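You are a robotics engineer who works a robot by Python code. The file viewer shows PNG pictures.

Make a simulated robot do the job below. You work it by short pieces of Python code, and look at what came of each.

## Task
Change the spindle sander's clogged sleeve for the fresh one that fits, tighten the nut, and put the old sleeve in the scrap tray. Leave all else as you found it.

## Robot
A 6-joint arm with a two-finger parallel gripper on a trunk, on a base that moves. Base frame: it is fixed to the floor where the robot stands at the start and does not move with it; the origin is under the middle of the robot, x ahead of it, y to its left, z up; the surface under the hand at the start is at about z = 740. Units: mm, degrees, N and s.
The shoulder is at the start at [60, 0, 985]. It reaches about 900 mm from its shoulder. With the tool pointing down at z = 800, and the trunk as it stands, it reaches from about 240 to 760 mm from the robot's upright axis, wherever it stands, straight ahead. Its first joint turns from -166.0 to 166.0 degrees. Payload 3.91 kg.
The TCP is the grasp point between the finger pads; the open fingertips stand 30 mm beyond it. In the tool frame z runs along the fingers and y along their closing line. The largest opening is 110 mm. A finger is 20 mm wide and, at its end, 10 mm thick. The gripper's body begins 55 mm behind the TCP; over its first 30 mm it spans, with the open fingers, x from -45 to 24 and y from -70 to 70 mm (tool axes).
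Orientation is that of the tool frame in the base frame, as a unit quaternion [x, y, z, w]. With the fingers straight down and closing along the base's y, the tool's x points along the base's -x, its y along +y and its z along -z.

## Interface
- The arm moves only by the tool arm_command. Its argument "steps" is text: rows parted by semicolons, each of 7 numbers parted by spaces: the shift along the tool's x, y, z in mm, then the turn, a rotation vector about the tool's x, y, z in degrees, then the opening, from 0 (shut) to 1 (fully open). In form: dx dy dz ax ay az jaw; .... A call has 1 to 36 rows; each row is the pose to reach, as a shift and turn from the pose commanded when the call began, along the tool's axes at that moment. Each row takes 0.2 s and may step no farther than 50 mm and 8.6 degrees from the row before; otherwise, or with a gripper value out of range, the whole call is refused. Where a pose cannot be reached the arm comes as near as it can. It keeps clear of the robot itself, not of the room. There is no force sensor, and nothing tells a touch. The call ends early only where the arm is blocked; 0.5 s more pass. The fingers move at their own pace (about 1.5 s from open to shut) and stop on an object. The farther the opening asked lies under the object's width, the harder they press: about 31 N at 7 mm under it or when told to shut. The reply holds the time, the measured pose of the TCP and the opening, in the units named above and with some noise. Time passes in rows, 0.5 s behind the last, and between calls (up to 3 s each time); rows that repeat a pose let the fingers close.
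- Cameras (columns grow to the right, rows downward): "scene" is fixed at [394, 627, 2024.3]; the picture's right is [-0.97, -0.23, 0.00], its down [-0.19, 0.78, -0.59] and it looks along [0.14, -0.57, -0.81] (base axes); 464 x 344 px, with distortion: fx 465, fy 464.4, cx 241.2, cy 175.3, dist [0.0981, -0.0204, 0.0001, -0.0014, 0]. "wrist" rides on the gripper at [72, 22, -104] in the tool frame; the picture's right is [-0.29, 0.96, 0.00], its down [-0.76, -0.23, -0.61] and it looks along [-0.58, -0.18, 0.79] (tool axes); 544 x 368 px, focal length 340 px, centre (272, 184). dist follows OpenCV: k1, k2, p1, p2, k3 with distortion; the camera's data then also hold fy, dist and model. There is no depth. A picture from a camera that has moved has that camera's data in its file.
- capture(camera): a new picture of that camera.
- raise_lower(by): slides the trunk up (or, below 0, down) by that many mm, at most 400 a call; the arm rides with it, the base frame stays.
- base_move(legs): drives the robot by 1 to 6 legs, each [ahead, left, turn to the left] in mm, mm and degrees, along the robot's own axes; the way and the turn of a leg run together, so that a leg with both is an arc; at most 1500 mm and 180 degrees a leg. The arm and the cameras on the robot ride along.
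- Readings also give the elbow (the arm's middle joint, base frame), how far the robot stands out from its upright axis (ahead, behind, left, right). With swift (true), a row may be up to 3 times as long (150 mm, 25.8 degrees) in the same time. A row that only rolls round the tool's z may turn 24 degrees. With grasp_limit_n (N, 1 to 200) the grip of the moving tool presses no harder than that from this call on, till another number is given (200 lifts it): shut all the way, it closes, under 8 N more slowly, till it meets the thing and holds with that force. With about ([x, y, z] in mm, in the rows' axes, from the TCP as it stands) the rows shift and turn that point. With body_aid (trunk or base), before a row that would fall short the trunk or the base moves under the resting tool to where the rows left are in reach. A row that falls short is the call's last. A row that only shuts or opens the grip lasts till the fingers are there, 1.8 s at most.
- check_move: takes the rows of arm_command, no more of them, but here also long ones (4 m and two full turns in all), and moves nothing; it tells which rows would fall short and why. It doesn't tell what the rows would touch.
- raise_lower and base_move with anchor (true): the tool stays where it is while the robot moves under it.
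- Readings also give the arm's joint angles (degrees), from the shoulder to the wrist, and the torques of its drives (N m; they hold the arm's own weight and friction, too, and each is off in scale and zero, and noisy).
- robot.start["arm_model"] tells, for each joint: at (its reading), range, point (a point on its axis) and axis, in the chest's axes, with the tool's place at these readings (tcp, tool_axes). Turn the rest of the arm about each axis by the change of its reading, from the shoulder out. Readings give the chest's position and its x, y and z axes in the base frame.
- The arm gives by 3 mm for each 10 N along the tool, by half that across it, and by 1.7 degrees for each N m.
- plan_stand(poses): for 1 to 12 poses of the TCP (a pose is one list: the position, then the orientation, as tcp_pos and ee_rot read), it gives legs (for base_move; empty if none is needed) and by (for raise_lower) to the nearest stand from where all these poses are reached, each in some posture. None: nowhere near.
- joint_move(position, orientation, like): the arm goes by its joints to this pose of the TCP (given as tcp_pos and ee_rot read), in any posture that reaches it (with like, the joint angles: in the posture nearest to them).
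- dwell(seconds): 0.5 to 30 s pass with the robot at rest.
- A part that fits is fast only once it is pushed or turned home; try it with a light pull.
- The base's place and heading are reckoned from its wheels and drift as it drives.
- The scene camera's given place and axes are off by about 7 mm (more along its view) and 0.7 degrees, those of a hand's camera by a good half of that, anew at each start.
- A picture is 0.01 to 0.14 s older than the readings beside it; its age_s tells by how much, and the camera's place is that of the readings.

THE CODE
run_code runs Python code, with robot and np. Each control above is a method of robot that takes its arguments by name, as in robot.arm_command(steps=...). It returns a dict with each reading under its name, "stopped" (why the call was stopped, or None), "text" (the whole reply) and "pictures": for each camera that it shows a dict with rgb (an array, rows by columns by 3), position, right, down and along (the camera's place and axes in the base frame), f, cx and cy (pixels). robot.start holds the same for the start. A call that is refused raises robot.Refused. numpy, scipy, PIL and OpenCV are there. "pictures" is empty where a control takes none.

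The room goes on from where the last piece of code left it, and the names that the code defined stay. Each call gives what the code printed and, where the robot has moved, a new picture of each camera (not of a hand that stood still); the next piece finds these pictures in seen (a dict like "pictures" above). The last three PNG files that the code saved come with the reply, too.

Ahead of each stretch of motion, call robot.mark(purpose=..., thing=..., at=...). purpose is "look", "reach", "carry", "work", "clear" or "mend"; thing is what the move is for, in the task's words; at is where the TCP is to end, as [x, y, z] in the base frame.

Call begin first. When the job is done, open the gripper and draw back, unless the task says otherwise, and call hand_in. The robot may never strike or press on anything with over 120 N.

Request:
begin()

```text
The code runs in /workdir/runs/start0.
clock: 0.0
tcp_pos: [191.5, -348.3, 1137.0]
ee_rot: [0.0, 1.0, 0.0, -0.001]
opening: 110.2
joint angles: [69.3, 10.2, 0.0, 75.8, 0.0, 94.1, -69.3]
joint torques: [1.6, -12.38, 2.05, -10.72, -0.15, 0.12, 0.05]
elbow: [71.4, -32.7, 1349.0]
trunk travel left (down, up): [-425.0, 165.0]
robot x, y, heading: [1.4, -1.2, 0.1]
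stands out: [296.0, 296.0, 296.0, 418.0]
chest position: [0.6, -0.2, 984.8]
chest axes: [[1.0, 0.0, 0.0001], [0.0, 1.0, 0.0002], [-0.0001, -0.0002, 1.0]]
at 0 s; pictures: scene, wrist
```

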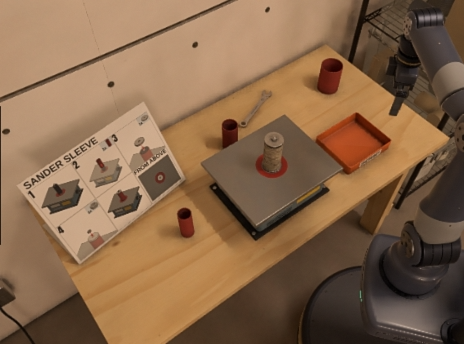

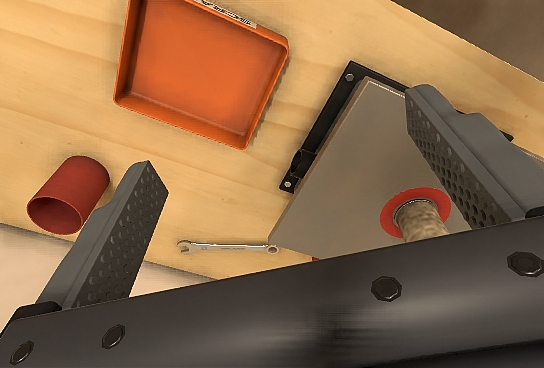

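```python
import cv2, json
from PIL import Image
print({k:(v if k!='pictures' else None) for k,v in robot.start.items()})
P=robot.start['pictures']
for c in P: print(c,{k:(v if k!='rgb' else v.shape) for k,v in P[c].items()})
def save(img,name,box=None,s=3):
    if box: img=img[box[1]:box[3],box[0]:box[2]]
    Image.fromarray(cv2.resize(img,None,fx=s,fy=s,interpolation=cv2.INTER_CUBIC)).save(name)
save(P['scene']['rgb'],'a.png',None,3)
save(P['scene']['rgb'],'b.png',(10,90,200,270),6)
save(P['wrist']['rgb'],'c.png',None,2)
```

```text
{'stopped': None, 'text': 'clock: 0.0\ntcp_pos: [191.5, -348.3, 1137.0]\nee_rot: [0.0, 1.0, 0.0, -0.001]\nopening: 110.2\njoint angles: [69.3, 10.2, 0.0, 75.8, 0.0, 94.1, -69.3]\njoint torques: [1.6, -12.38, 2.05, -10.72, -0.15, 0.12, 0.05]\nelbow: [71.4, -32.7, 1349.0]\ntrunk travel left (down, up): [-425.0, 165.0]\nrobot x, y, heading: [1.4, -1.2, 0.1]\nstands out: [296.0, 296.0, 296.0, 418.0]\nchest position: [0.6, -0.2, 984.8]\nchest axes: [[1.0, 0.0, 0.0001], [0.0, 1.0, 0.0002], [-0.0001, -0.0002, 1.0]]', 'clock': 0.0, 'tcp_pos': [191.5, -348.3, 1137.0], 'ee_rot': [0.0, 1.0, 0.0, -0.001], 'opening': 110.2, 'joint angles': [69.3, 10.2, 0.0, 75.8, 0.0, 94.1, -69.3], 'joint torques': [1.6, -12.38, 2.05, -10.72, -0.15, 0.12, 0.05], 'elbow': [71.4, -32.7, 1349.0], 'trunk travel left (down, up)': [-425.0, 165.0], 'robot x, y, heading': [1.4, -1.2, 0.1], 'stands out': [296.0, 296.0, 296.0, 418.0], 'chest position': [0.6, -0.2, 984.8], 'chest axes': [[1.0, 0.0, 0.0001], [0.0, 1.0, 0.0002], [-0.0001, -0.0002, 1.0]], 'pictures': None, 'arm_model': {'at': [69.33, 10.19, 0.0, 75.75, 0.0, 94.05, -69.33], 'range': [[-164.0, 164.0], [-84.0, 118.0], [0.0, 0.0], [2.0, 152.0], [-164.0, 164.0], [-115.0, 115.0], [-172.0, 172.0]], 'point': [[60.0, 0.1, -165.5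], [60.1, 0.2, 0.2], [66.9, -17.9, 107.6], [72.4, -32.4, 363.7], [111.0, -134.7, 341.4], [191.5, -348.0, 357.6], [191.5, -348.0, 287.6]], 'axis': [[-0.0001, -0.0002, -1.0], [0.9356, 0.353, -0.0001], [0.0, 0.0, 0.0], [0.9356, 0.353, -0.0001], [0.3522, -0.9333, 0.0708], [0.9356, 0.353, -0.0002], [-0.0001, -0.0002, -1.0]], 'slides': [False, False, False, False, False, False, False], 'tcp': [191.4, -348.0, 152.6], 'tool_axes': [[-1.0, 0.0, 0.0001], [0.0, 1.0, -0.0002], [-0.0001, -0.0002, -1.0]]}}
scene {'position': array([ 394. ,  627. , 2024.3]), 'right': array([-0.9727, -0.2322,  0.    ]), 'down': array([-0.1873,  0.7847, -0.5908]), 'along': array([ 0.1372, -0.5747, -0.8068]), 'f': 465.0, 'cx': 241.2, 'cy': 175.3, 'fy': 464.4, 'dist': array([ 0.0981, -0.0204,  0.0001, -0.0014,  0.    ]), 'model': 'radial', 'age_s': 0.041, 'rgb': (344, 464, 3)}
wrist {'position': array([ 119.1, -328.1, 1240.9]), 'right': array([2.894e-01, 9.572e-01, 4.000e-04]), 'down': array([ 0.7601, -0.23  ,  0.6078]), 'along': array([ 0.5819, -0.1755, -0.7941]), 'f': 339.9, 'cx': 272.0, 'cy': 184.0, 'age_s': 0.039, 'rgb': (368, 544, 3)}
at 0 s; pictures: a.png, b.png, c.png
```

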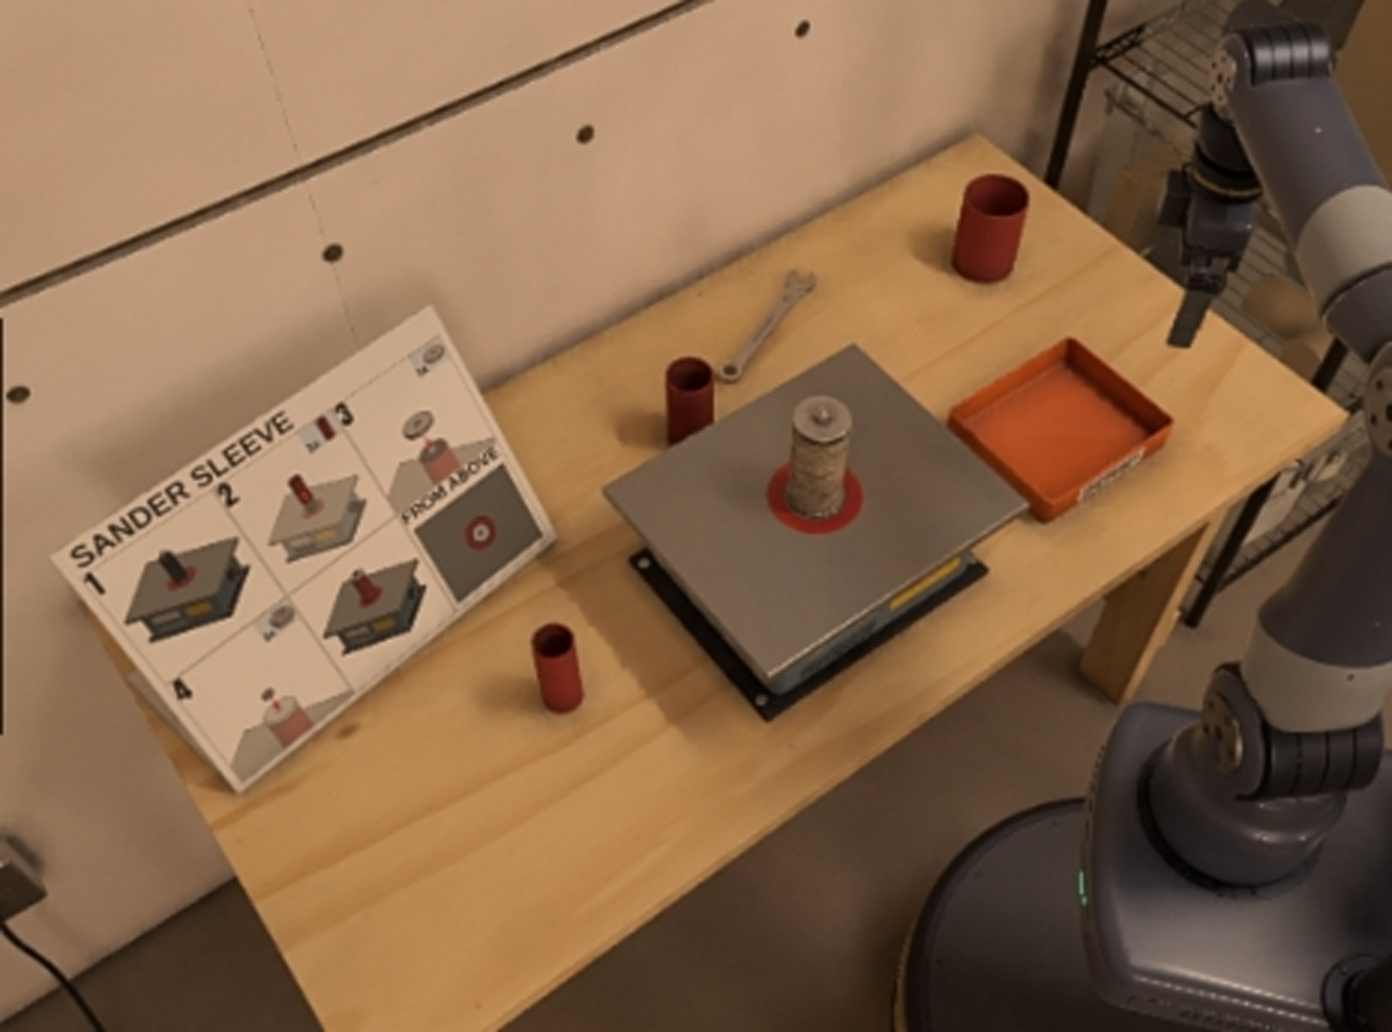

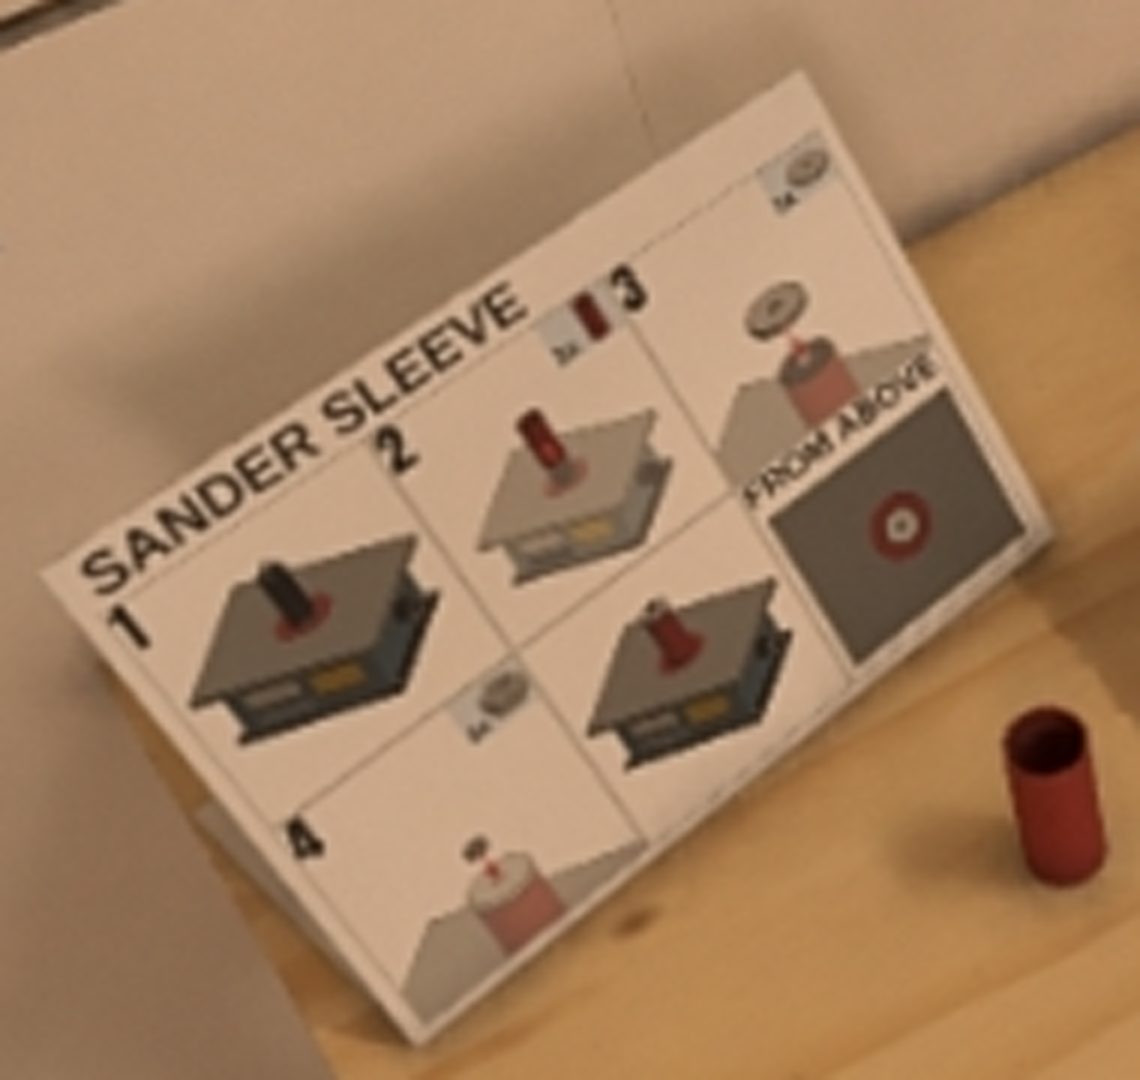

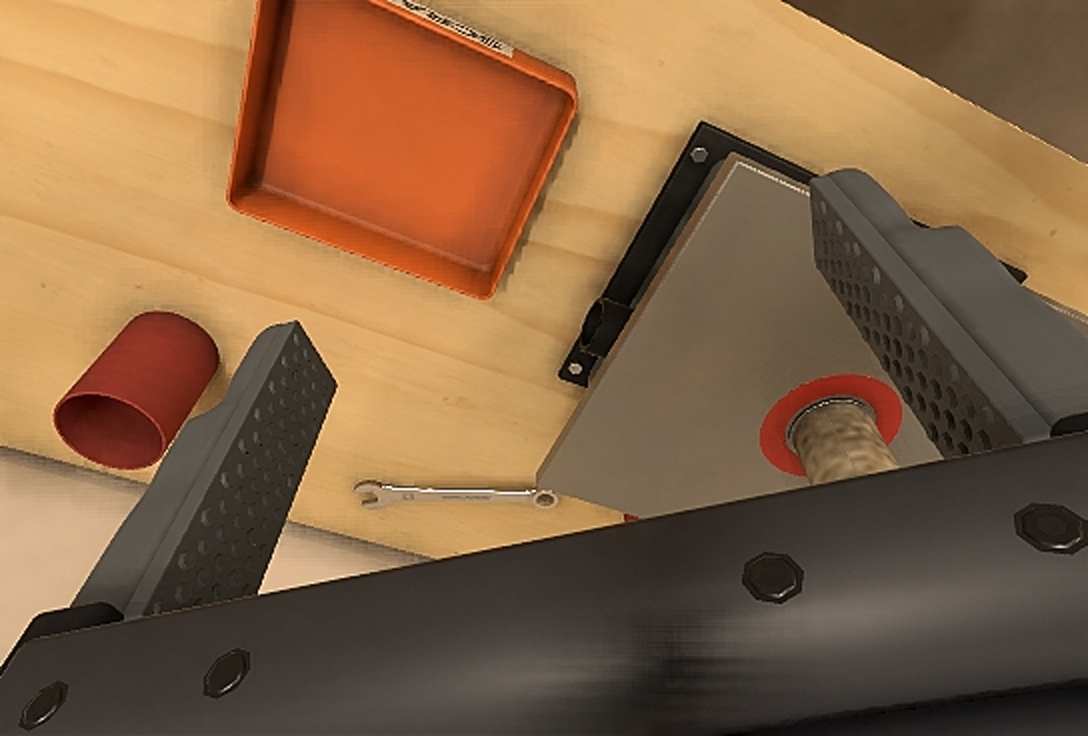

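```python
from scipy.spatial.transform import Rotation as Rot
def cap(c,n=1):
    ps=[robot.capture(camera=c)['pictures'][c] for _ in range(n)]
    p=dict(ps[-1]); p['rgb']=np.mean([q['rgb'].astype(float) for q in ps],0).round().astype(np.uint8); return p
def ray(p,u,v):
    K=np.array([[p['f'],0,p['cx']],[0,p.get('fy',p['f']),p['cy']],[0,0,1.]])
    xy=cv2.undistortPoints(np.array([[[u,v]]],float),K,np.array(p.get('dist',np.zeros(5)),float))[0,0]
    d=p['right']*xy[0]+p['down']*xy[1]+p['along']; return d/np.linalg.norm(d)
def onz(p,u,v,z):
    d=ray(p,u,v); return p['position']+d*(z-p['position'][2])/d[2]
def proj(p,X):
    X=np.atleast_2d(np.array(X,float))-p['position']
    c=np.stack([X@p['right'],X@p['down'],X@p['along']],1)
    K=np.array([[p['f'],0,p['cx']],[0,p.get('fy',p['f']),p['cy']],[0,0,1.]])
    return cv2.projectPoints(c,np.zeros(3),np.zeros(3),K,np.array(p.get('dist',np.zeros(5)),float))[0][:,0]
def tri(obs):
    A=np.zeros((3,3));b=np.zeros(3);L=[]
    for p,u,v in obs:
        d=ray(p,u,v);M=np.eye(3)-np.outer(d,d);A+=M;b+=M@p['position'];L.append((M,p['position']))
    X=np.linalg.solve(A,b); return X,[round(np.linalg.norm(M@(X-o)),2) for M,o in L]
np.set_printoptions(precision=2,suppress=True)
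S0=cap('scene',12); W0=cap('wrist',8)
r=robot.capture(camera='scene'); print(r['text'])
save(S0['rgb'],'a.png',(190,80,340,245),7)
save(S0['rgb'],'b.png',(300,45,400,185),7)
save(W0['rgb'],'c.png',(160,170,480,280),4)
```

```text
taken
at 0 s; pictures: a.png, b.png, c.png
```

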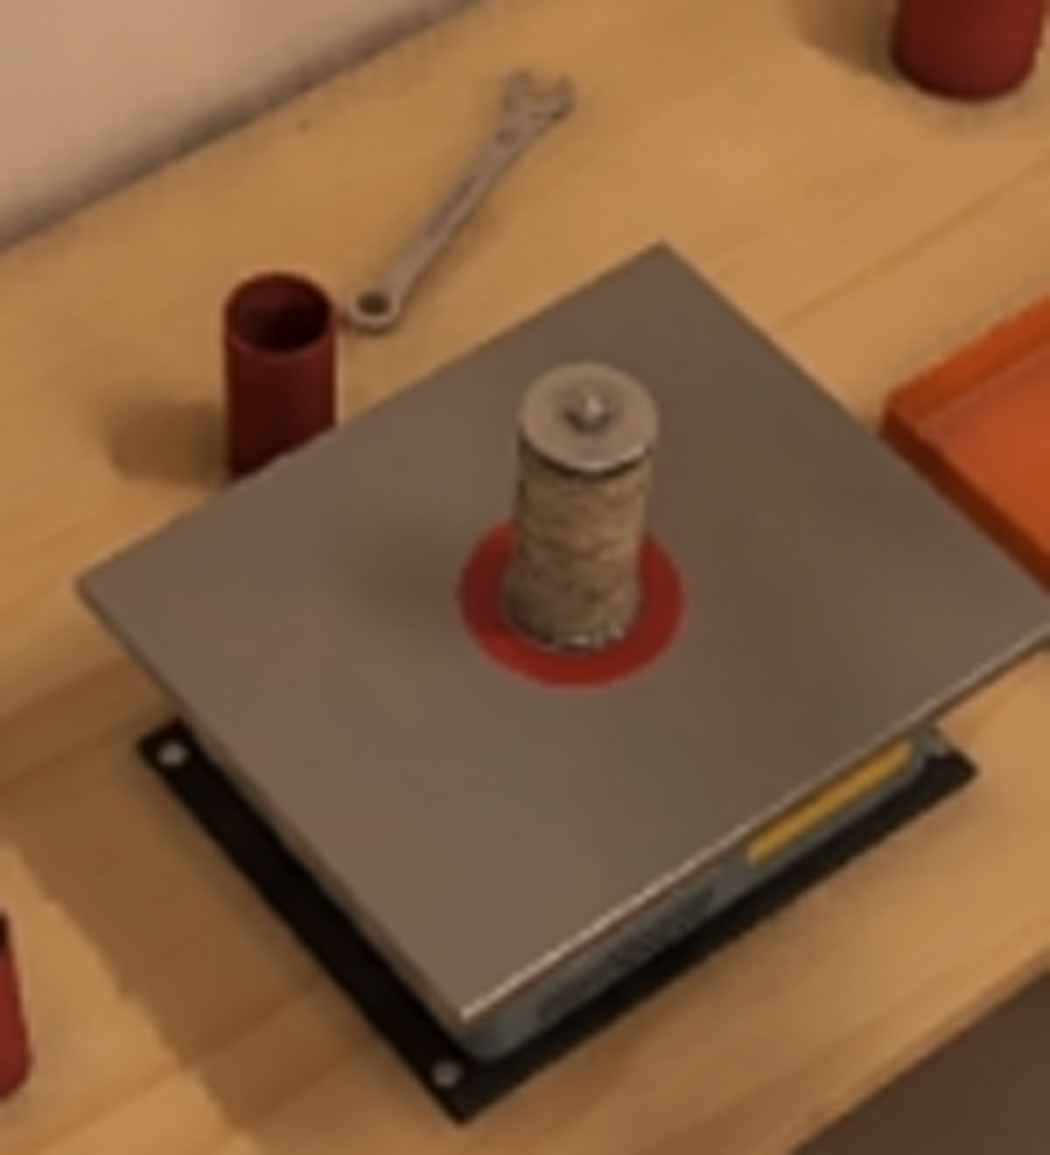

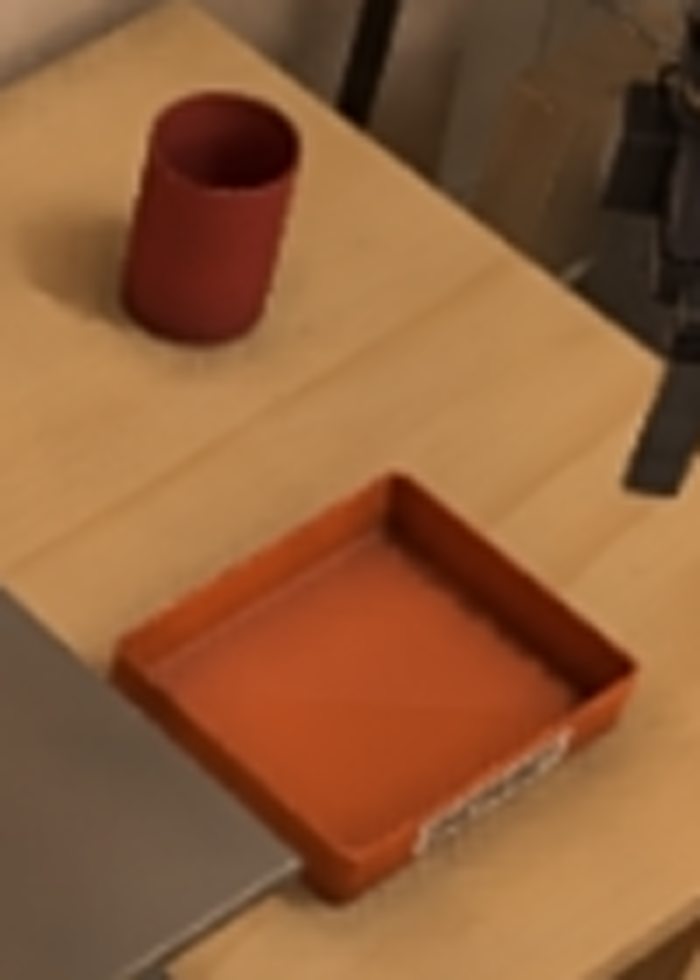

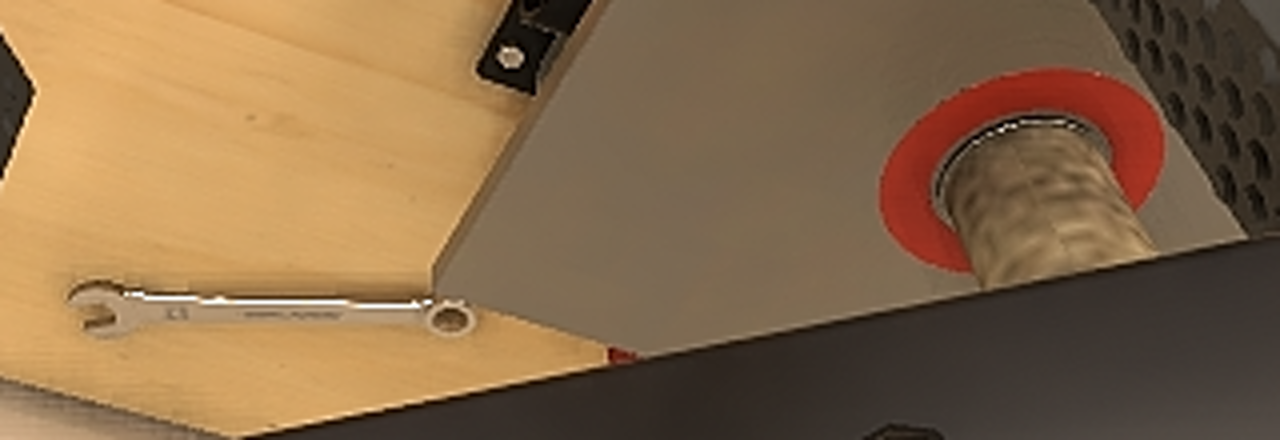

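```python
def uv(x,y,o,s): return (o[0]+(x+.5)/s-.5,o[1]+(y+.5)/s-.5)
A=lambda x,y:uv(x,y,(190,80),7); C=lambda x,y:uv(x,y,(160,170),4); B=lambda x,y:uv(x,y,(300,45),7)
print('ring',tri([(S0,*A(372,305)),(W0,*C(450,316))]))
print('jaw',tri([(S0,*A(540,98)),(W0,*C(100,314))]))
print('corner',tri([(S0,*A(662,242)),(W0,*C(436,290))]))
print('red ring',tri([(S0,*A(572,598)),(W0,*C(1022,172))]))
print('corner2',tri([(S0,*B(300,860)),(W0,366.5,77)]))
print('big top',tri([(S0,*B(226,140)),(W0,55,215.5)]))
print('tray',tri([(S0,*B(397,474)),(W0,114,100)]),tri([(S0,*B(112,660)),(W0,245,149)]),tri([(S0,*B(345,860)),(W0,289,42)]))
for n,q,z in [('ring',A(372,305),745),('jaw',A(540,98),745),('c1',A(662,242),825),('c2',A(78,583),825),('c3',A(462,1018),825),('red',A(572,598),825),('small base',(187,231),740),('small top',(184.3,213.2),835),('mid top',A(280,312),835),('big base',B(197,295),740)]:
    print(n,onz(S0,*q,z))
for q in [(326,45),(448,138),(180,343),(108,343),(71,275),(165,128)]: print(onz(S0,*q,740))
```

```text
ring (array([ 652.84, -495.09,  755.25]), [np.float64(12.29), np.float64(12.29)])
jaw (array([ 602.44, -677.66,  746.1 ]), [np.float64(9.74), np.float64(9.74)])
corner (array([ 501.4 , -454.78,  881.09]), [np.float64(11.57), np.float64(11.57)])
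red ring (array([ 498.91, -233.33,  885.81]), [np.float64(10.95), np.float64(10.95)])
corner2 (array([ 282.94, -274.79,  887.8 ]), [np.float64(12.64), np.float64(12.64)])
big top (array([ 380.88, -785.63,  838.74]), [np.float64(11.75), np.float64(11.75)])
tray (array([ 255.02, -611.66,  787.28]), [np.float64(14.54), np.float64(14.54)]) (array([ 382.04, -455.62,  789.13]), [np.float64(10.3), np.float64(10.3)]) (array([ 251.45, -348.24,  800.51]), [np.float64(16.15), np.float64(16.15)])
ring [ 661.82 -519.21  745.  ]
jaw [ 606.52 -692.22  745.  ]
c1 [ 512.66 -523.03  825.  ]
c2 [ 737.88 -245.59  825.  ]
c3 [514.12 -59.52 825.  ]
red [ 512.51 -290.37  825.  ]
small base [727.42 -37.37 740.  ]
small top [728.79 -44.21 835.  ]
mid top [ 685.92 -423.51  835.  ]
big base [ 380.62 -789.69  740.  ]
[  420.88 -1041.     740.  ]
[ -68.07 -620.28  740.  ]
[642.17 292.16 740.  ]
[828.59 334.01 740.  ]
[1010.84  177.96  740.  ]
[ 935.51 -432.99  740.  ]
at 0 s; pictures: none, as the robot has not moved
```

```python
def over(p,pts,name,box=None,s=4,lines=()):
    img=p['rgb']; o=(0,0)
    if box: img=img[box[1]:box[3],box[0]:box[2]]; o=box[:2]
    img=cv2.resize(img,None,fx=s,fy=s,interpolation=cv2.INTER_CUBIC)
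    f=lambda X:((proj(p,X)-o+.5)*s-.5)
    if len(pts):
        for q in f(pts): cv2.drawMarker(img,tuple(int(round(a)) for a in q),(0,255,0),cv2.MARKER_CROSS,9,1)
    for L in lines: cv2.polylines(img,[(f(L)*16).round().astype(np.int32)],False,(0,255,255),1,cv2.LINE_AA,4)
    Image.fromarray(img).save(name)
def circ(c,r,n=72):
    t=np.linspace(0,2*np.pi,n+1); return np.array(c,float)+np.stack([r*np.cos(t),r*np.sin(t),0*t],1)
T=np.array([191.5,-348.3,1137])
pts=[T+[sx*10,sy*d,-30] for sx in(-1,1) for sy in(-1,1) for d in (55,65)]
g=dict(S0); g['rgb']=(255*(S0['rgb']/255.)**0.6).astype(np.uint8)
over(g,pts,'a.png',(360,0,464,130),8)
over(g,[[60,0,985],[60,0,820],[150,0,820],[150,0,740],[0,0,820]],'b.png',(280,190,464,344),6,lines=[circ([0,0,0],296),circ([0,0,200],296),circ([0,0,300],296)])
over(W0,pts,'c.png',None,2)
```

```text
at 0 s; pictures: a.png, b.png, c.png
```

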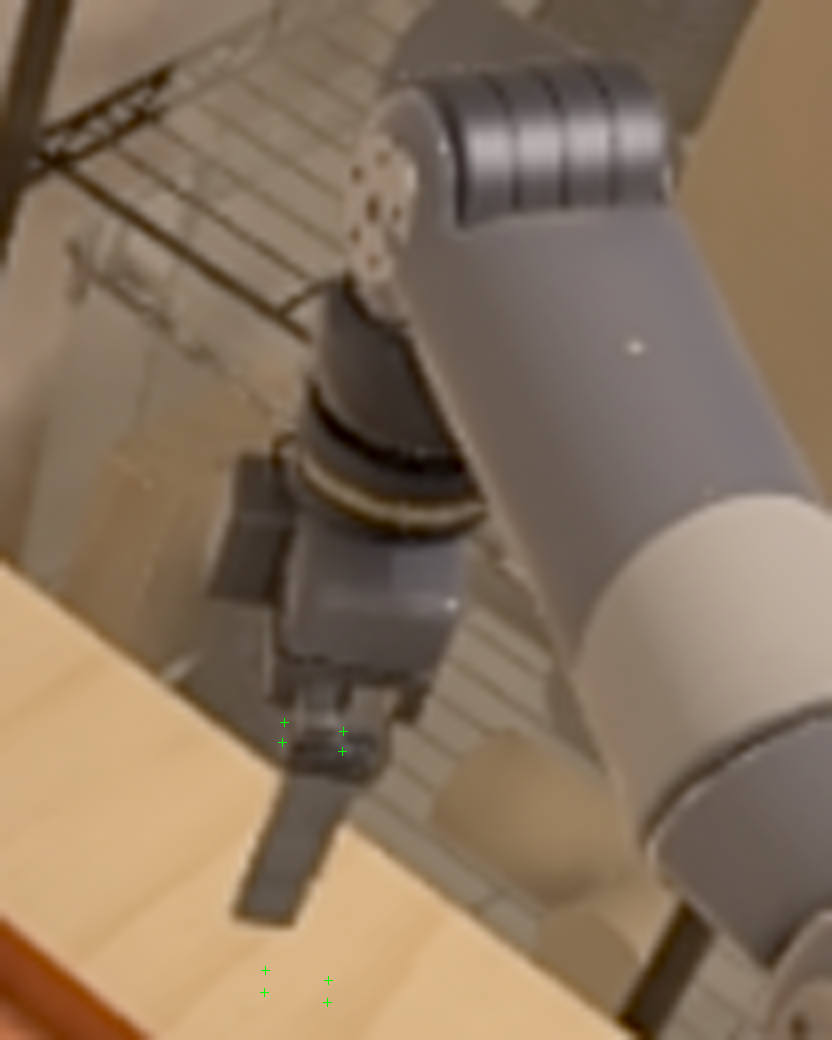

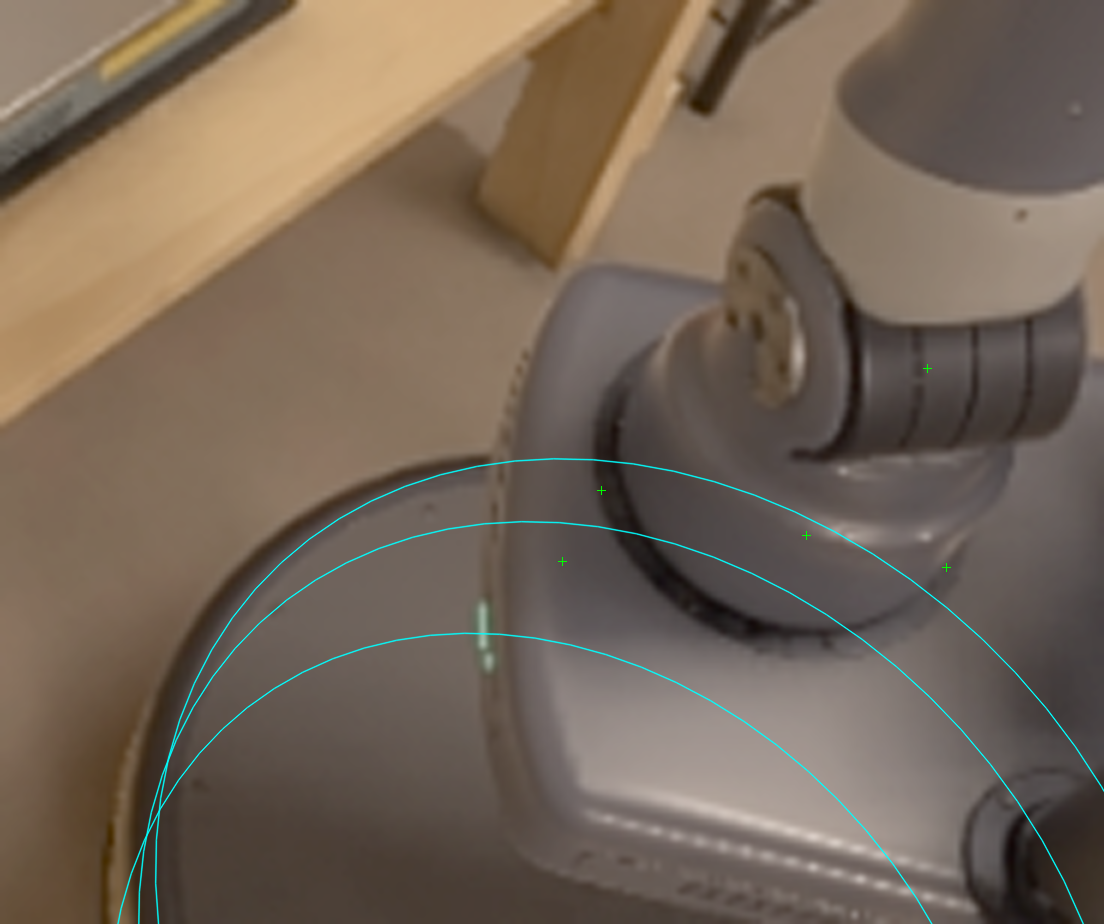

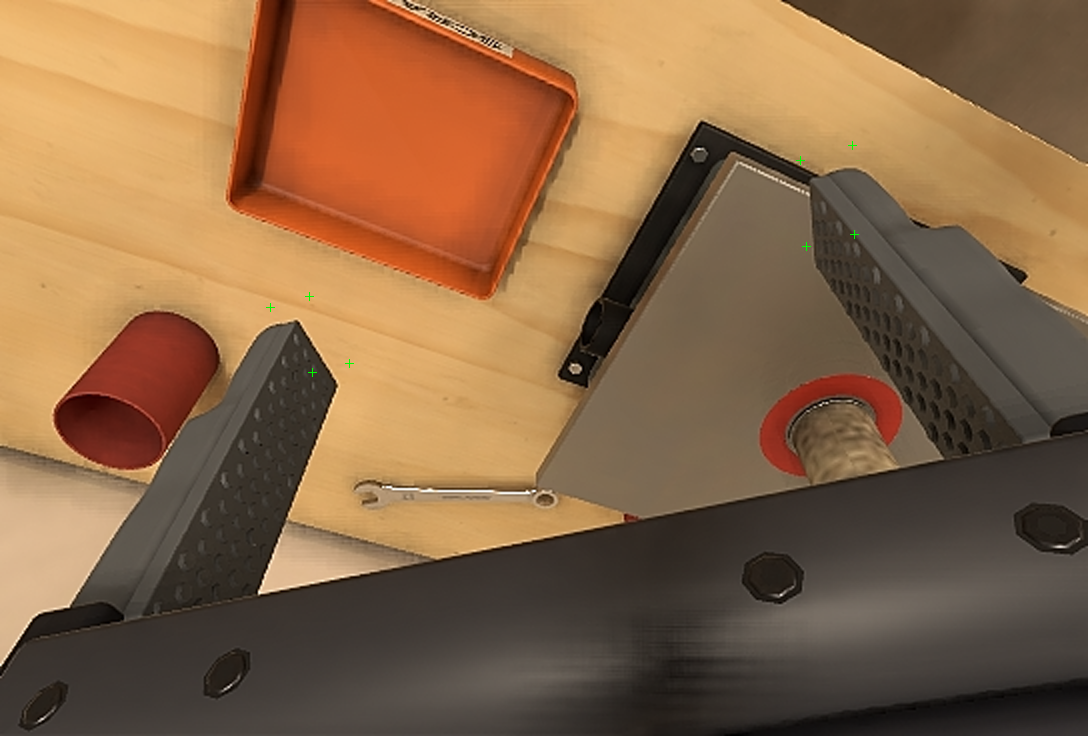

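```python
from scipy.optimize import least_squares
from scipy.spatial.transform import Slerp
def corr(p,x):
    # x: shift (camera axes, mm), rotation (camera axes, deg)
    q=dict(p); M=np.stack([p['right'],p['down'],p['along']],1)
    q['position']=p['position']+M@x[:3]; M2=M@Rot.from_rotvec(np.radians(x[3:6])).as_matrix()
    q['right'],q['down'],q['along']=M2.T; return q
pairs={'ring':(A(372,305),C(450,316),745),'jaw':(A(540,98),C(100,314),745),'c1':(A(662,242),C(436,290),None),'red':(A(572,598),C(1022,172),None),'c4':(B(300,860),(366.5,77),None),'big':(B(226,140),(55,215.5),None),'t1':(B(397,474),(114,100),None),'t2':(B(112,660),(245,149),None),'base':(A(976,770),(351,61),745),'bolt':(A(937,745),(349.5,77),750)}
def res(x,show=False):
    s=corr(S0,x[:6]); w=corr(W0,x[6:12]); r=list(x[:3]/5)+list(x[3:6]/.5)+list(x[6:9]/3)+list(x[9:12]/.3)
    for n,(a,b,z) in pairs.items():
        X,_=tri([(s,*a),(w,*b)]); r+=list(proj(s,X)[0]-a)+list(proj(w,X)[0]-b)
        if z: r.append((X[2]-z)/5)
        if show: print(n,X,_)
    r+=list((proj(s,T+[0,60,-27])[0]-uv(265,920,(360,0),8))/2)
    return np.array(r)
sol=least_squares(res,np.zeros(12)); print(sol.x); res(sol.x,True)
XS=sol.x[:6]; Sc=corr(S0,XS)
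for n,q,z in [('c2',A(78,583),875),('c3',A(462,1018),875),('label',A(830,805),790),('nut',A(590,410),985),('mid top',A(280,312),835),('small top',(184.3,213.2),835),('edge1',(448,138),740),('edge2',(165,343),740),('edge3',(300,258),740)]: print(n,onz(Sc,*q,z))
R0=np.diag([-1.,1,-1])
def ori(yaw,tilt=0):
    # tilt>0: fingers lean the way the camera looks
    return Rot.from_euler('z',yaw,degrees=True)*Rot.from_euler('y',-tilt,degrees=True)*Rot.from_matrix(R0)
cmd={'p':np.array([191.5,-348.3,1137.]),'R':Rot.from_quat([0,1,0,-0.001]),'j':1.0}
def rows_of(poses):
    Ri=cmd['R'].inv()
    return '; '.join(' '.join('%.3f'%v for v in [*Ri.apply(np.array(p)-cmd['p']),*np.degrees((Ri*R).as_rotvec()),j]) for p,R,j in poses)
for yaw,tilt,p in [(-42,12,[320,-85,915]),(-35,15,[305,-95,915])]:
    print(robot.check_move(steps=rows_of([(p,ori(yaw,tilt),1)]))['text'])
```

```text
[ 1.96  4.3  -2.99 -0.63  0.31  0.42 -1.4  -0.19  2.94  0.23 -0.09  0.03]
ring [ 641.51 -488.53  747.93] [np.float64(0.58), np.float64(0.58)]
jaw [ 586.76 -664.41  744.56] [np.float64(2.26), np.float64(2.26)]
c1 [ 490.59 -448.01  874.73] [np.float64(0.05), np.float64(0.05)]
red [ 492.7  -228.87  875.17] [np.float64(0.15), np.float64(0.15)]
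c4 [ 277.28 -269.97  871.65] [np.float64(1.26), np.float64(1.26)]
big [ 363.49 -754.35  850.2 ] [np.float64(0.29), np.float64(0.29)]
t1 [ 245.49 -606.42  775.56] [np.float64(0.66), np.float64(0.66)]
t2 [ 373.84 -450.6   777.68] [np.float64(2.48), np.float64(2.48)]
base [ 299.61 -267.16  747.15] [np.float64(0.3), np.float64(0.3)]
bolt [ 319.6  -273.45  752.66] [np.float64(0.15), np.float64(0.15)]
c2 [ 707.12 -188.17  875.  ]
c3 [496.36 -10.83 875.  ]
label [ 364.72 -203.4   790.  ]
nut [ 493.87 -244.33  985.  ]
mid top [ 667.36 -398.28  835.  ]
small top [714.28 -25.36 835.  ]
edge1 [ -81.38 -586.09  740.  ]
edge2 [670.84 317.89 740.  ]
edge3 [355.67  -5.75 740.  ]
every row is in reach
every row is in reach
at 0 s; pictures: scene, wrist
```

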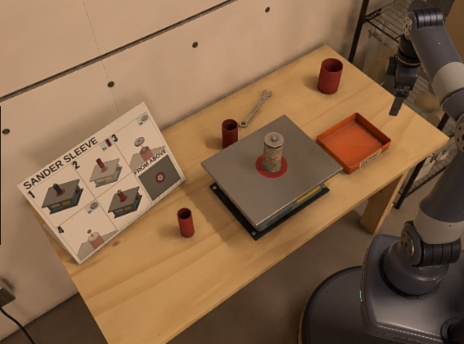

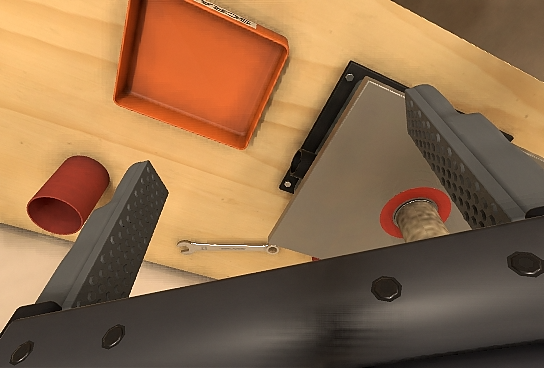

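```python
Rs=Rot.from_quat(robot.start['ee_rot']); w=robot.start['pictures']['wrist']
CAMp=Rs.inv().apply(w['position']-T); CAMM=Rs.inv().as_matrix()@np.stack([w['right'],w['down'],w['along']],1)
print(CAMp,CAMM.T)
def camat(p,R):
    M=R.as_matrix()@CAMM
    return {'position':np.array(p)+R.apply(CAMp),'right':M[:,0],'down':M[:,1],'along':M[:,2],'f':339.9,'cx':272.,'cy':184.}
e=np.array([.646,.763,0]); n_=np.array([-.763,.646,0])
Lc=np.array([365,-203,795.])
for yaw,tilt,p in [(-42,12,[320,-85,915]),(-35,15,[305,-95,915]),(-30,20,[300,-100,900]),(-30,25,[305,-100,890])]:
    c=camat(p,ori(yaw,tilt)); print(c['position'],(c['position']-Lc)@n_,proj(c,[Lc,Lc+45*e,Lc-45*e,Lc+[0,0,30],Lc+150*e,[493,-235,985]]).round().tolist(),robot.check_move(steps=rows_of([(p,ori(yaw,tilt),1)]))['text'])
```

```text
[  72.61   20.2  -103.75] [[-0.29  0.96 -0.  ]
 [-0.76 -0.23 -0.61]
 [-0.58 -0.18  0.79]]
[ 264.71   -8.03 1001.39] 202.47341872037944 [[239.0, 171.0], [288.0, 157.0], [193.0, 184.0], [239.0, 198.0], [414.0, 123.0], [374.0, 441.0]] every row is in reach
[237.14 -22.82 996.43] 213.95211671966544 [[240.0, 160.0], [290.0, 150.0], [191.0, 169.0], [240.0, 187.0], [415.0, 126.0], [356.0, 424.0]] every row is in reach
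[220.28 -30.65 972.66] 221.76028210912278 [[231.0, 156.0], [285.0, 148.0], [178.0, 163.0], [233.0, 186.0], [411.0, 131.0], [338.0, 417.0]] every row is in reach
[220.14 -27.68 953.35] 223.78740737253602 [[223.0, 149.0], [278.0, 140.0], [167.0, 157.0], [225.0, 181.0], [409.0, 120.0], [333.0, 402.0]] every row is in reach
at 0 s; pictures: scene, wrist
```

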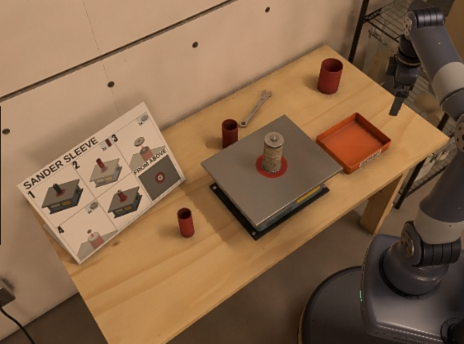

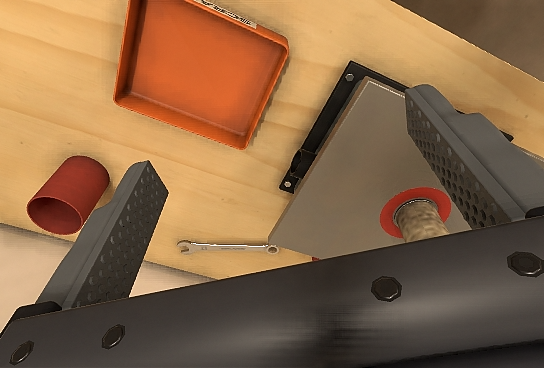

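```python
from scipy.interpolate import CubicSpline, PchipInterpolator
LOG=[]
def plan(wps,v=40,w=7.5,ease=True,minrows=1):
    # wps: list of (p,R,j); smooth path from the commanded pose
    Ps=[cmd['p']]+[np.array(a[0],float) for a in wps]; Rr=[cmd['R']]+[a[1] for a in wps]; J=[cmd['j']]+[a[2] for a in wps]
    d=[max(np.linalg.norm(Ps[i+1]-Ps[i])/v,np.degrees((Rr[i].inv()*Rr[i+1]).magnitude())/w,1e-3) for i in range(len(wps))]
    s=np.r_[0,np.cumsum(d)]; f=PchipInterpolator(s,np.array(Ps)) if len(wps)>1 else (lambda t:Ps[0]+(Ps[1]-Ps[0])*t/s[-1])
    sl=Slerp(s,Rot.concatenate(Rr)); n=max(minrows,int(np.ceil(s[-1])))
    while True:
        t=np.arange(1,n+1)/n
        if ease and n>2: t=0.55*t+0.45*(1-np.cos(np.pi*t))/2
        t=np.clip(t*s[-1],0,s[-1])
        out=[(np.array(f(a)),sl(a),float(np.interp(a,s,J))) for a in t]
        prev=[(cmd['p'],cmd['R'],0)]+out
        if all(np.linalg.norm(prev[i+1][0]-prev[i][0])<=min(49,v*1.25) and np.degrees((prev[i][1].inv()*prev[i+1][1]).magnitude())<=(min(8.5,w*1.25) if w<=8.5 else 23.5) for i in range(n)): return out
        n+=1
def send(poses,quiet=False,**kw):
    r=None
    for i in range(0,len(poses),36):
        ch=poses[i:i+36]
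        r=robot.arm_command(steps=rows_of(ch),**kw); LOG.append(r)
        cmd['p'],cmd['R'],cmd['j']=np.array(ch[-1][0],float),ch[-1][1],ch[-1][2]
        if r['stopped']: print('STOPPED',r['stopped'],r['text']); break
    if not quiet: rep(r)
    return r
def rep(r):
    dr=np.degrees((Rot.from_quat(r['ee_rot'])*cmd['R'].inv()).as_rotvec())
    print('t',r['clock'],'tcp',r['tcp_pos'],'err',np.array(r['tcp_pos'])-cmd['p'],'rot err',dr,'open',r['opening'],'q',r['joint angles'],'tau',r['joint torques'])
def go(wps,v=40,w=7.5,minrows=1,**kw): return send(plan(wps,v,w,minrows=minrows),**kw)
ps=plan([([245,-200,1085],ori(-18,8),1),([300,-100,900],ori(-30,20),1)])
print(len(ps),robot.check_move(steps=rows_of(ps))['text'])
robot.mark(purpose='look',thing="spindle sander's label",at=[300,-100,900])
r=send(ps); print(r['text'])
W1=cap('wrist',6); S1=cap('scene',4)
save(W1['rgb'],'a.png',(140,60,460,260),4)
```

```text
10 every row is in reach
t 1.9 tcp [268.1, -147.7, 1027.9] err [-31.9 -47.7 127.9] rot err [2.97 6.31 6.98] open 110.2 q [37.9, -12.6, 0.0, 115.8, 3.5, 64.2, -16.1] tau [2.03, -2.74, 2.27, -10.39, -0.02, -0.1, 0.04]
clock: 1.9
tcp_pos: [268.1, -147.7, 1027.9]
ee_rot: [0.198, 0.974, -0.024, 0.111]
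opening: 110.2
joint angles: [37.9, -12.6, 0.0, 115.8, 3.5, 64.2, -16.1]
joint torques: [2.03, -2.74, 2.27, -10.39, -0.02, -0.1, 0.04]
elbow: [-25.0, 64.5, 1334.6]
out of reach, approached as far as the arm can: row 7 (row 7: the arm would meet the robot's body; short by 30.0 mm and 2.0 degrees)
joints allow a turn about the tool's z of: [180.0, -150.0]
trunk travel left (down, up): [-425.0, 165.0]
robot x, y, heading: [1.4, -1.2, 0.1]
stands out: [309.0, 296.0, 296.0, 296.0]
chest position: [-0.0, 0.8, 983.6]
chest axes: [[1.0, 0.0, 0.0002], [0.0, 1.0, -0.0004], [-0.0002, 0.0004, 1.0]]
at 2 s; pictures: scene, wrist, a.png
```

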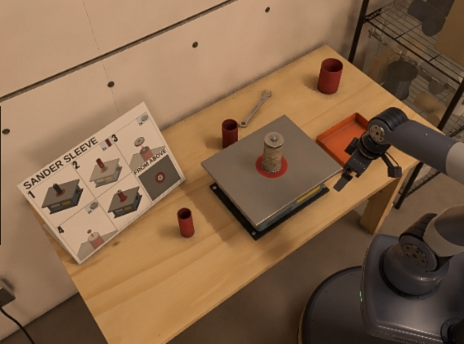

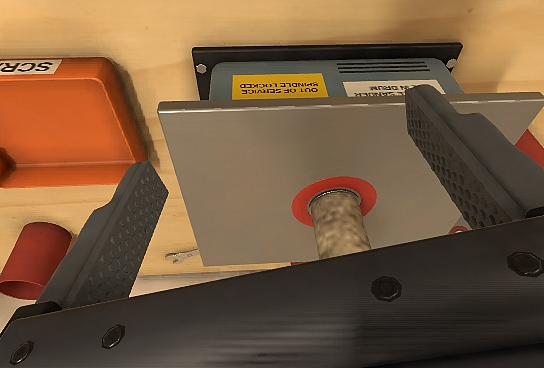

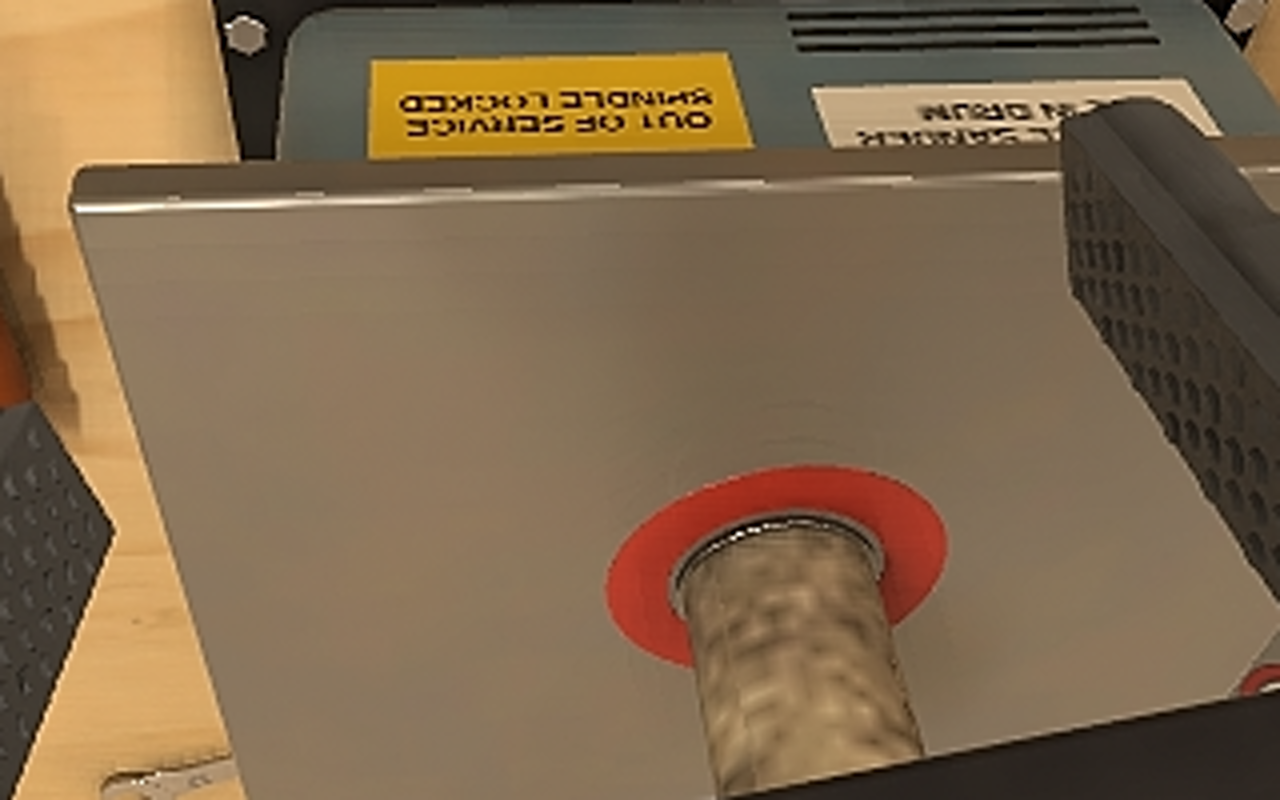

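```python
def sync(r):
    cmd['p']=np.array(r['tcp_pos'],float); cmd['R']=Rot.from_quat(r['ee_rot'])
sync(r); print({k:v for k,v in r.items() if k not in('pictures','text')})
print(r['pictures'].keys(), W1['position'],W1['right'],W1['down'],W1['along'])
for z in (650,740,800): print(z,[onz(Sc,*uv(x,y,(280,190),6),z) for x,y in [(482,600),(490,470),(520,350),(570,270),(505,830)]])
# sleeve diameters from the scene picture
def dia(p,a,b,z): return np.linalg.norm(onz(p,*a,z)-onz(p,*b,z))
print('old',dia(Sc,A(516,480),A(651,480),970),'washer',dia(Sc,A(520,415),A(658,415),995),'mid',dia(Sc,A(224,315),A(336,315),850),'big',dia(Sc,B(152,135),B(300,150),850),'small',dia(Sc,(177.2,213.5),(191.3,213),850))
print(onz(Sc,*A(280,312),850),onz(Sc,184.3,213.2,850),onz(Sc,187,231,740))
print(robot.plan_stand(poses=[[615,-572,772,*ori(73).as_quat()],[493,-232,1020,*ori(0).as_quat()],[660,-385,900,*ori(-30).as_quat()]]))
save(cv2.rotate(W1['rgb'],cv2.ROTATE_180),'a.png',None,2)
```

```text
{'stopped': None, 'clock': 1.9, 'tcp_pos': [268.1, -147.7, 1027.9], 'ee_rot': [0.198, 0.974, -0.024, 0.111], 'opening': 110.2, 'joint angles': [37.9, -12.6, 0.0, 115.8, 3.5, 64.2, -16.1], 'joint torques': [2.03, -2.74, 2.27, -10.39, -0.02, -0.1, 0.04], 'elbow': [-25.0, 64.5, 1334.6], 'out of reach, approached as far as the arm can': "row 7 (row 7: the arm would meet the robot's body; short by 30.0 mm and 2.0 degrees)", "joints allow a turn about the tool's z of": [180.0, -150.0], 'trunk travel left (down, up)': [-425.0, 165.0], 'robot x, y, heading': [1.4, -1.2, 0.1], 'stands out': [309.0, 296.0, 296.0, 296.0], 'chest position': [-0.0, 0.8, 983.6], 'chest axes': [[1.0, 0.0, 0.0002], [0.0, 1.0, -0.0004], [-0.0002, 0.0004, 1.0]]}
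dict_keys([]) [ 191.2  -92.2 1113.7] [0.64 0.77 0.06] [ 0.47 -0.45  0.76] [ 0.62 -0.46 -0.64]
650 [array([159.72,  11.66, 650.  ]), array([160.7 , -60.96, 650.  ]), array([ 150.01, -134.9 ,  650.  ]), array([ 126.73, -190.35,  650.  ]), array([141.06, 125.6 , 650.  ])]
740 [array([174.86,  52.27, 740.  ]), array([175.78, -15.6 , 740.  ]), array([165.79, -84.7 , 740.  ]), array([ 144.03, -136.52,  740.  ]), array([157.42, 158.74, 740.  ])]
800 [array([184.95,  79.34, 800.  ]), array([185.83,  14.64, 800.  ]), array([176.31, -51.23, 800.  ]), array([ 155.56, -100.62,  800.  ]), array([168.33, 180.83, 800.  ])]
old 56.04425413714025 washer 56.7586683317386 mid 53.8021956139088 big 77.5262751054844 small 41.03253780104451
[ 663.87 -385.29  850.  ] [710.2  -17.07 850.  ] [712.93 -17.91 740.  ]
{'stopped': None, 'text': 'legs: [[225.0, -225.0, 0.0]]\nby: -200.0', 'legs': [[225.0, -225.0, 0.0]], 'by': -200.0, 'pictures': {}}
at 2 s; pictures: scene, wrist, a.png
```

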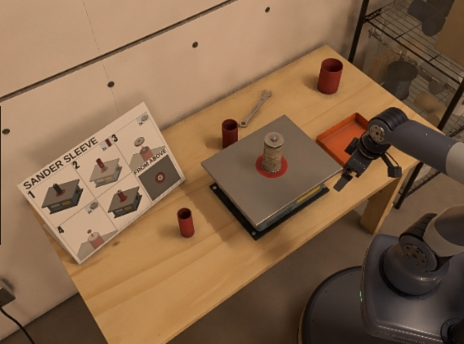

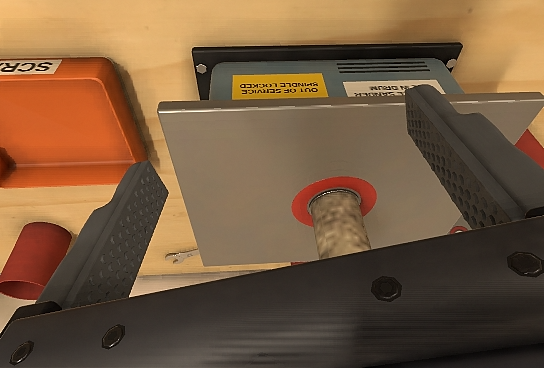

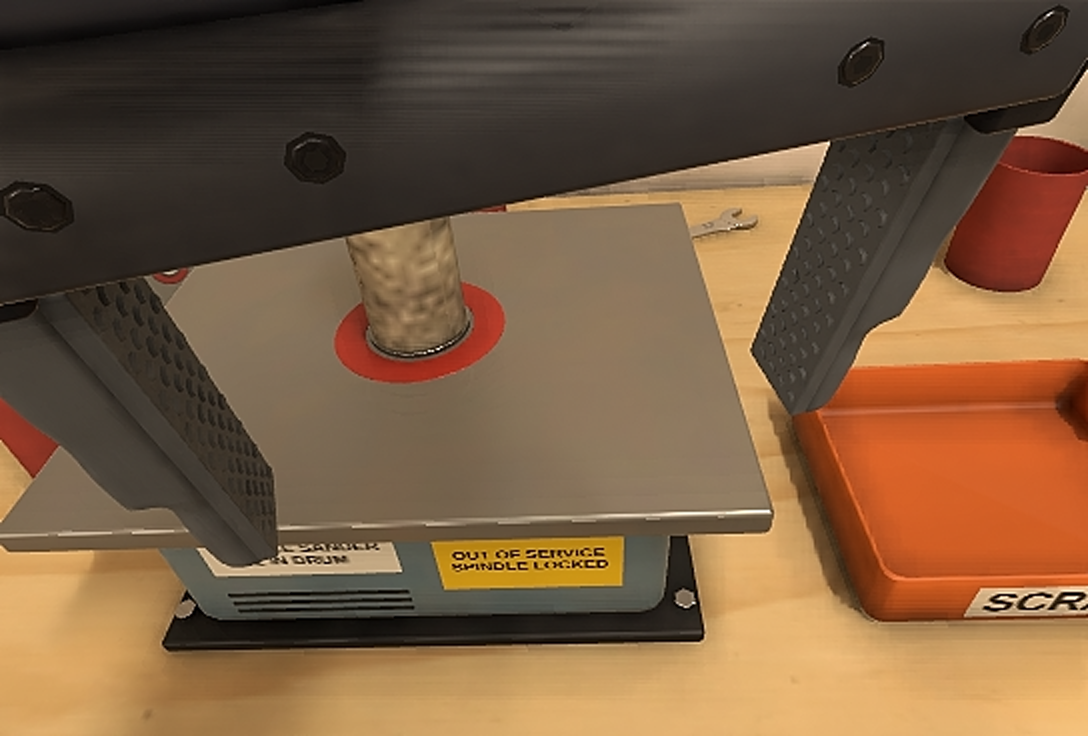

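```python
Wc=corr(W0,sol.x[6:12])
for p in (W0,Wc):
    a,b=onz(p,392,0,740),onz(p,543,81,740); d=(b-a)/np.linalg.norm(b-a); print(a,b,np.degrees(np.arctan2(d[1],d[0])),a@[d[1],-d[0],0])
D=lambda x,y:uv(x,y,(140,60),4)
for n,o in {'red':[(W0,*C(1022,172)),(W1,*D(777,570)),(Sc,*A(572,598))],'bolt':[(W0,349.5,77),(W1,*D(246,35)),(Sc,*A(937,745))],'c4':[(W0,368.5,80.5),(W1,*D(73,207)),(Sc,*B(300,860))],'c1':[(W0,*C(436,290)),(W1,203,266)],'jaw':[(W0,*C(100,314)),(W1,174,257.5)]}.items(): print(n,tri(o),tri(o[:2]))
```

```text
[ 240.69 -200.11  740.  ] [417.35   8.59 740.  ] 49.75426549755078 313.001227332872
[ 239.28 -202.7   740.  ] [414.81   4.1  740.  ] 49.67512850457679 313.5912678119763
red (array([ 492.4 , -226.89,  879.14]), [np.float64(0.47), np.float64(0.87), np.float64(0.91)]) (array([ 491.32, -227.17,  880.4 ]), [np.float64(0.3), np.float64(0.3)])
bolt (array([ 319.28, -272.21,  756.63]), [np.float64(0.9), np.float64(2.04), np.float64(1.36)]) (array([ 317.4 , -271.99,  761.05]), [np.float64(0.64), np.float64(0.64)])
c4 (array([ 278.4 , -266.91,  878.82]), [np.float64(0.68), np.float64(1.77), np.float64(1.43)]) (array([ 277.31, -267.01,  881.26]), [np.float64(0.64), np.float64(0.64)])
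c1 (array([ 483.92, -443.73,  885.05]), [np.float64(0.52), np.float64(0.52)]) (array([ 483.92, -443.73,  885.05]), [np.float64(0.52), np.float64(0.52)])
jaw (array([ 584.95, -662.11,  751.77]), [np.float64(1.94), np.float64(1.94)]) (array([ 584.95, -662.11,  751.77]), [np.float64(1.94), np.float64(1.94)])
at 2 s; pictures: none, as the robot has not moved
```

```python
robot.mark(purpose='reach',thing='nut',at=[190,-354,1028])
r=robot.base_move(legs=[[100.5,-37,-40.3]]); print(r['text']); sync(r)
W2=cap('wrist',6); S2=cap('scene',6)
```

```text
clock: 4.2
tcp_pos: [189.6, -356.2, 1028.9]
ee_rot: [0.522, 0.845, -0.06, 0.096]
opening: 110.2
joint angles: [38.1, -12.5, 0.0, 115.7, 3.6, 64.2, -16.3]
joint torques: [1.3, -3.0, 2.05, -10.14, -0.14, -0.12, 0.13]
elbow: [104.9, -0.4, 1334.6]
trunk travel left (down, up): [-425.0, 165.0]
robot x, y, heading: [81.7, -65.2, -40.2]
stands out: [309.0, 296.0, 296.0, 296.0]
chest position: [80.3, -66.9, 984.7]
chest axes: [[0.7612, -0.6485, 0.0002], [0.6485, 0.7612, -0.0004], [0.0001, 0.0005, 1.0]]
at 4 s; pictures: scene, wrist
```

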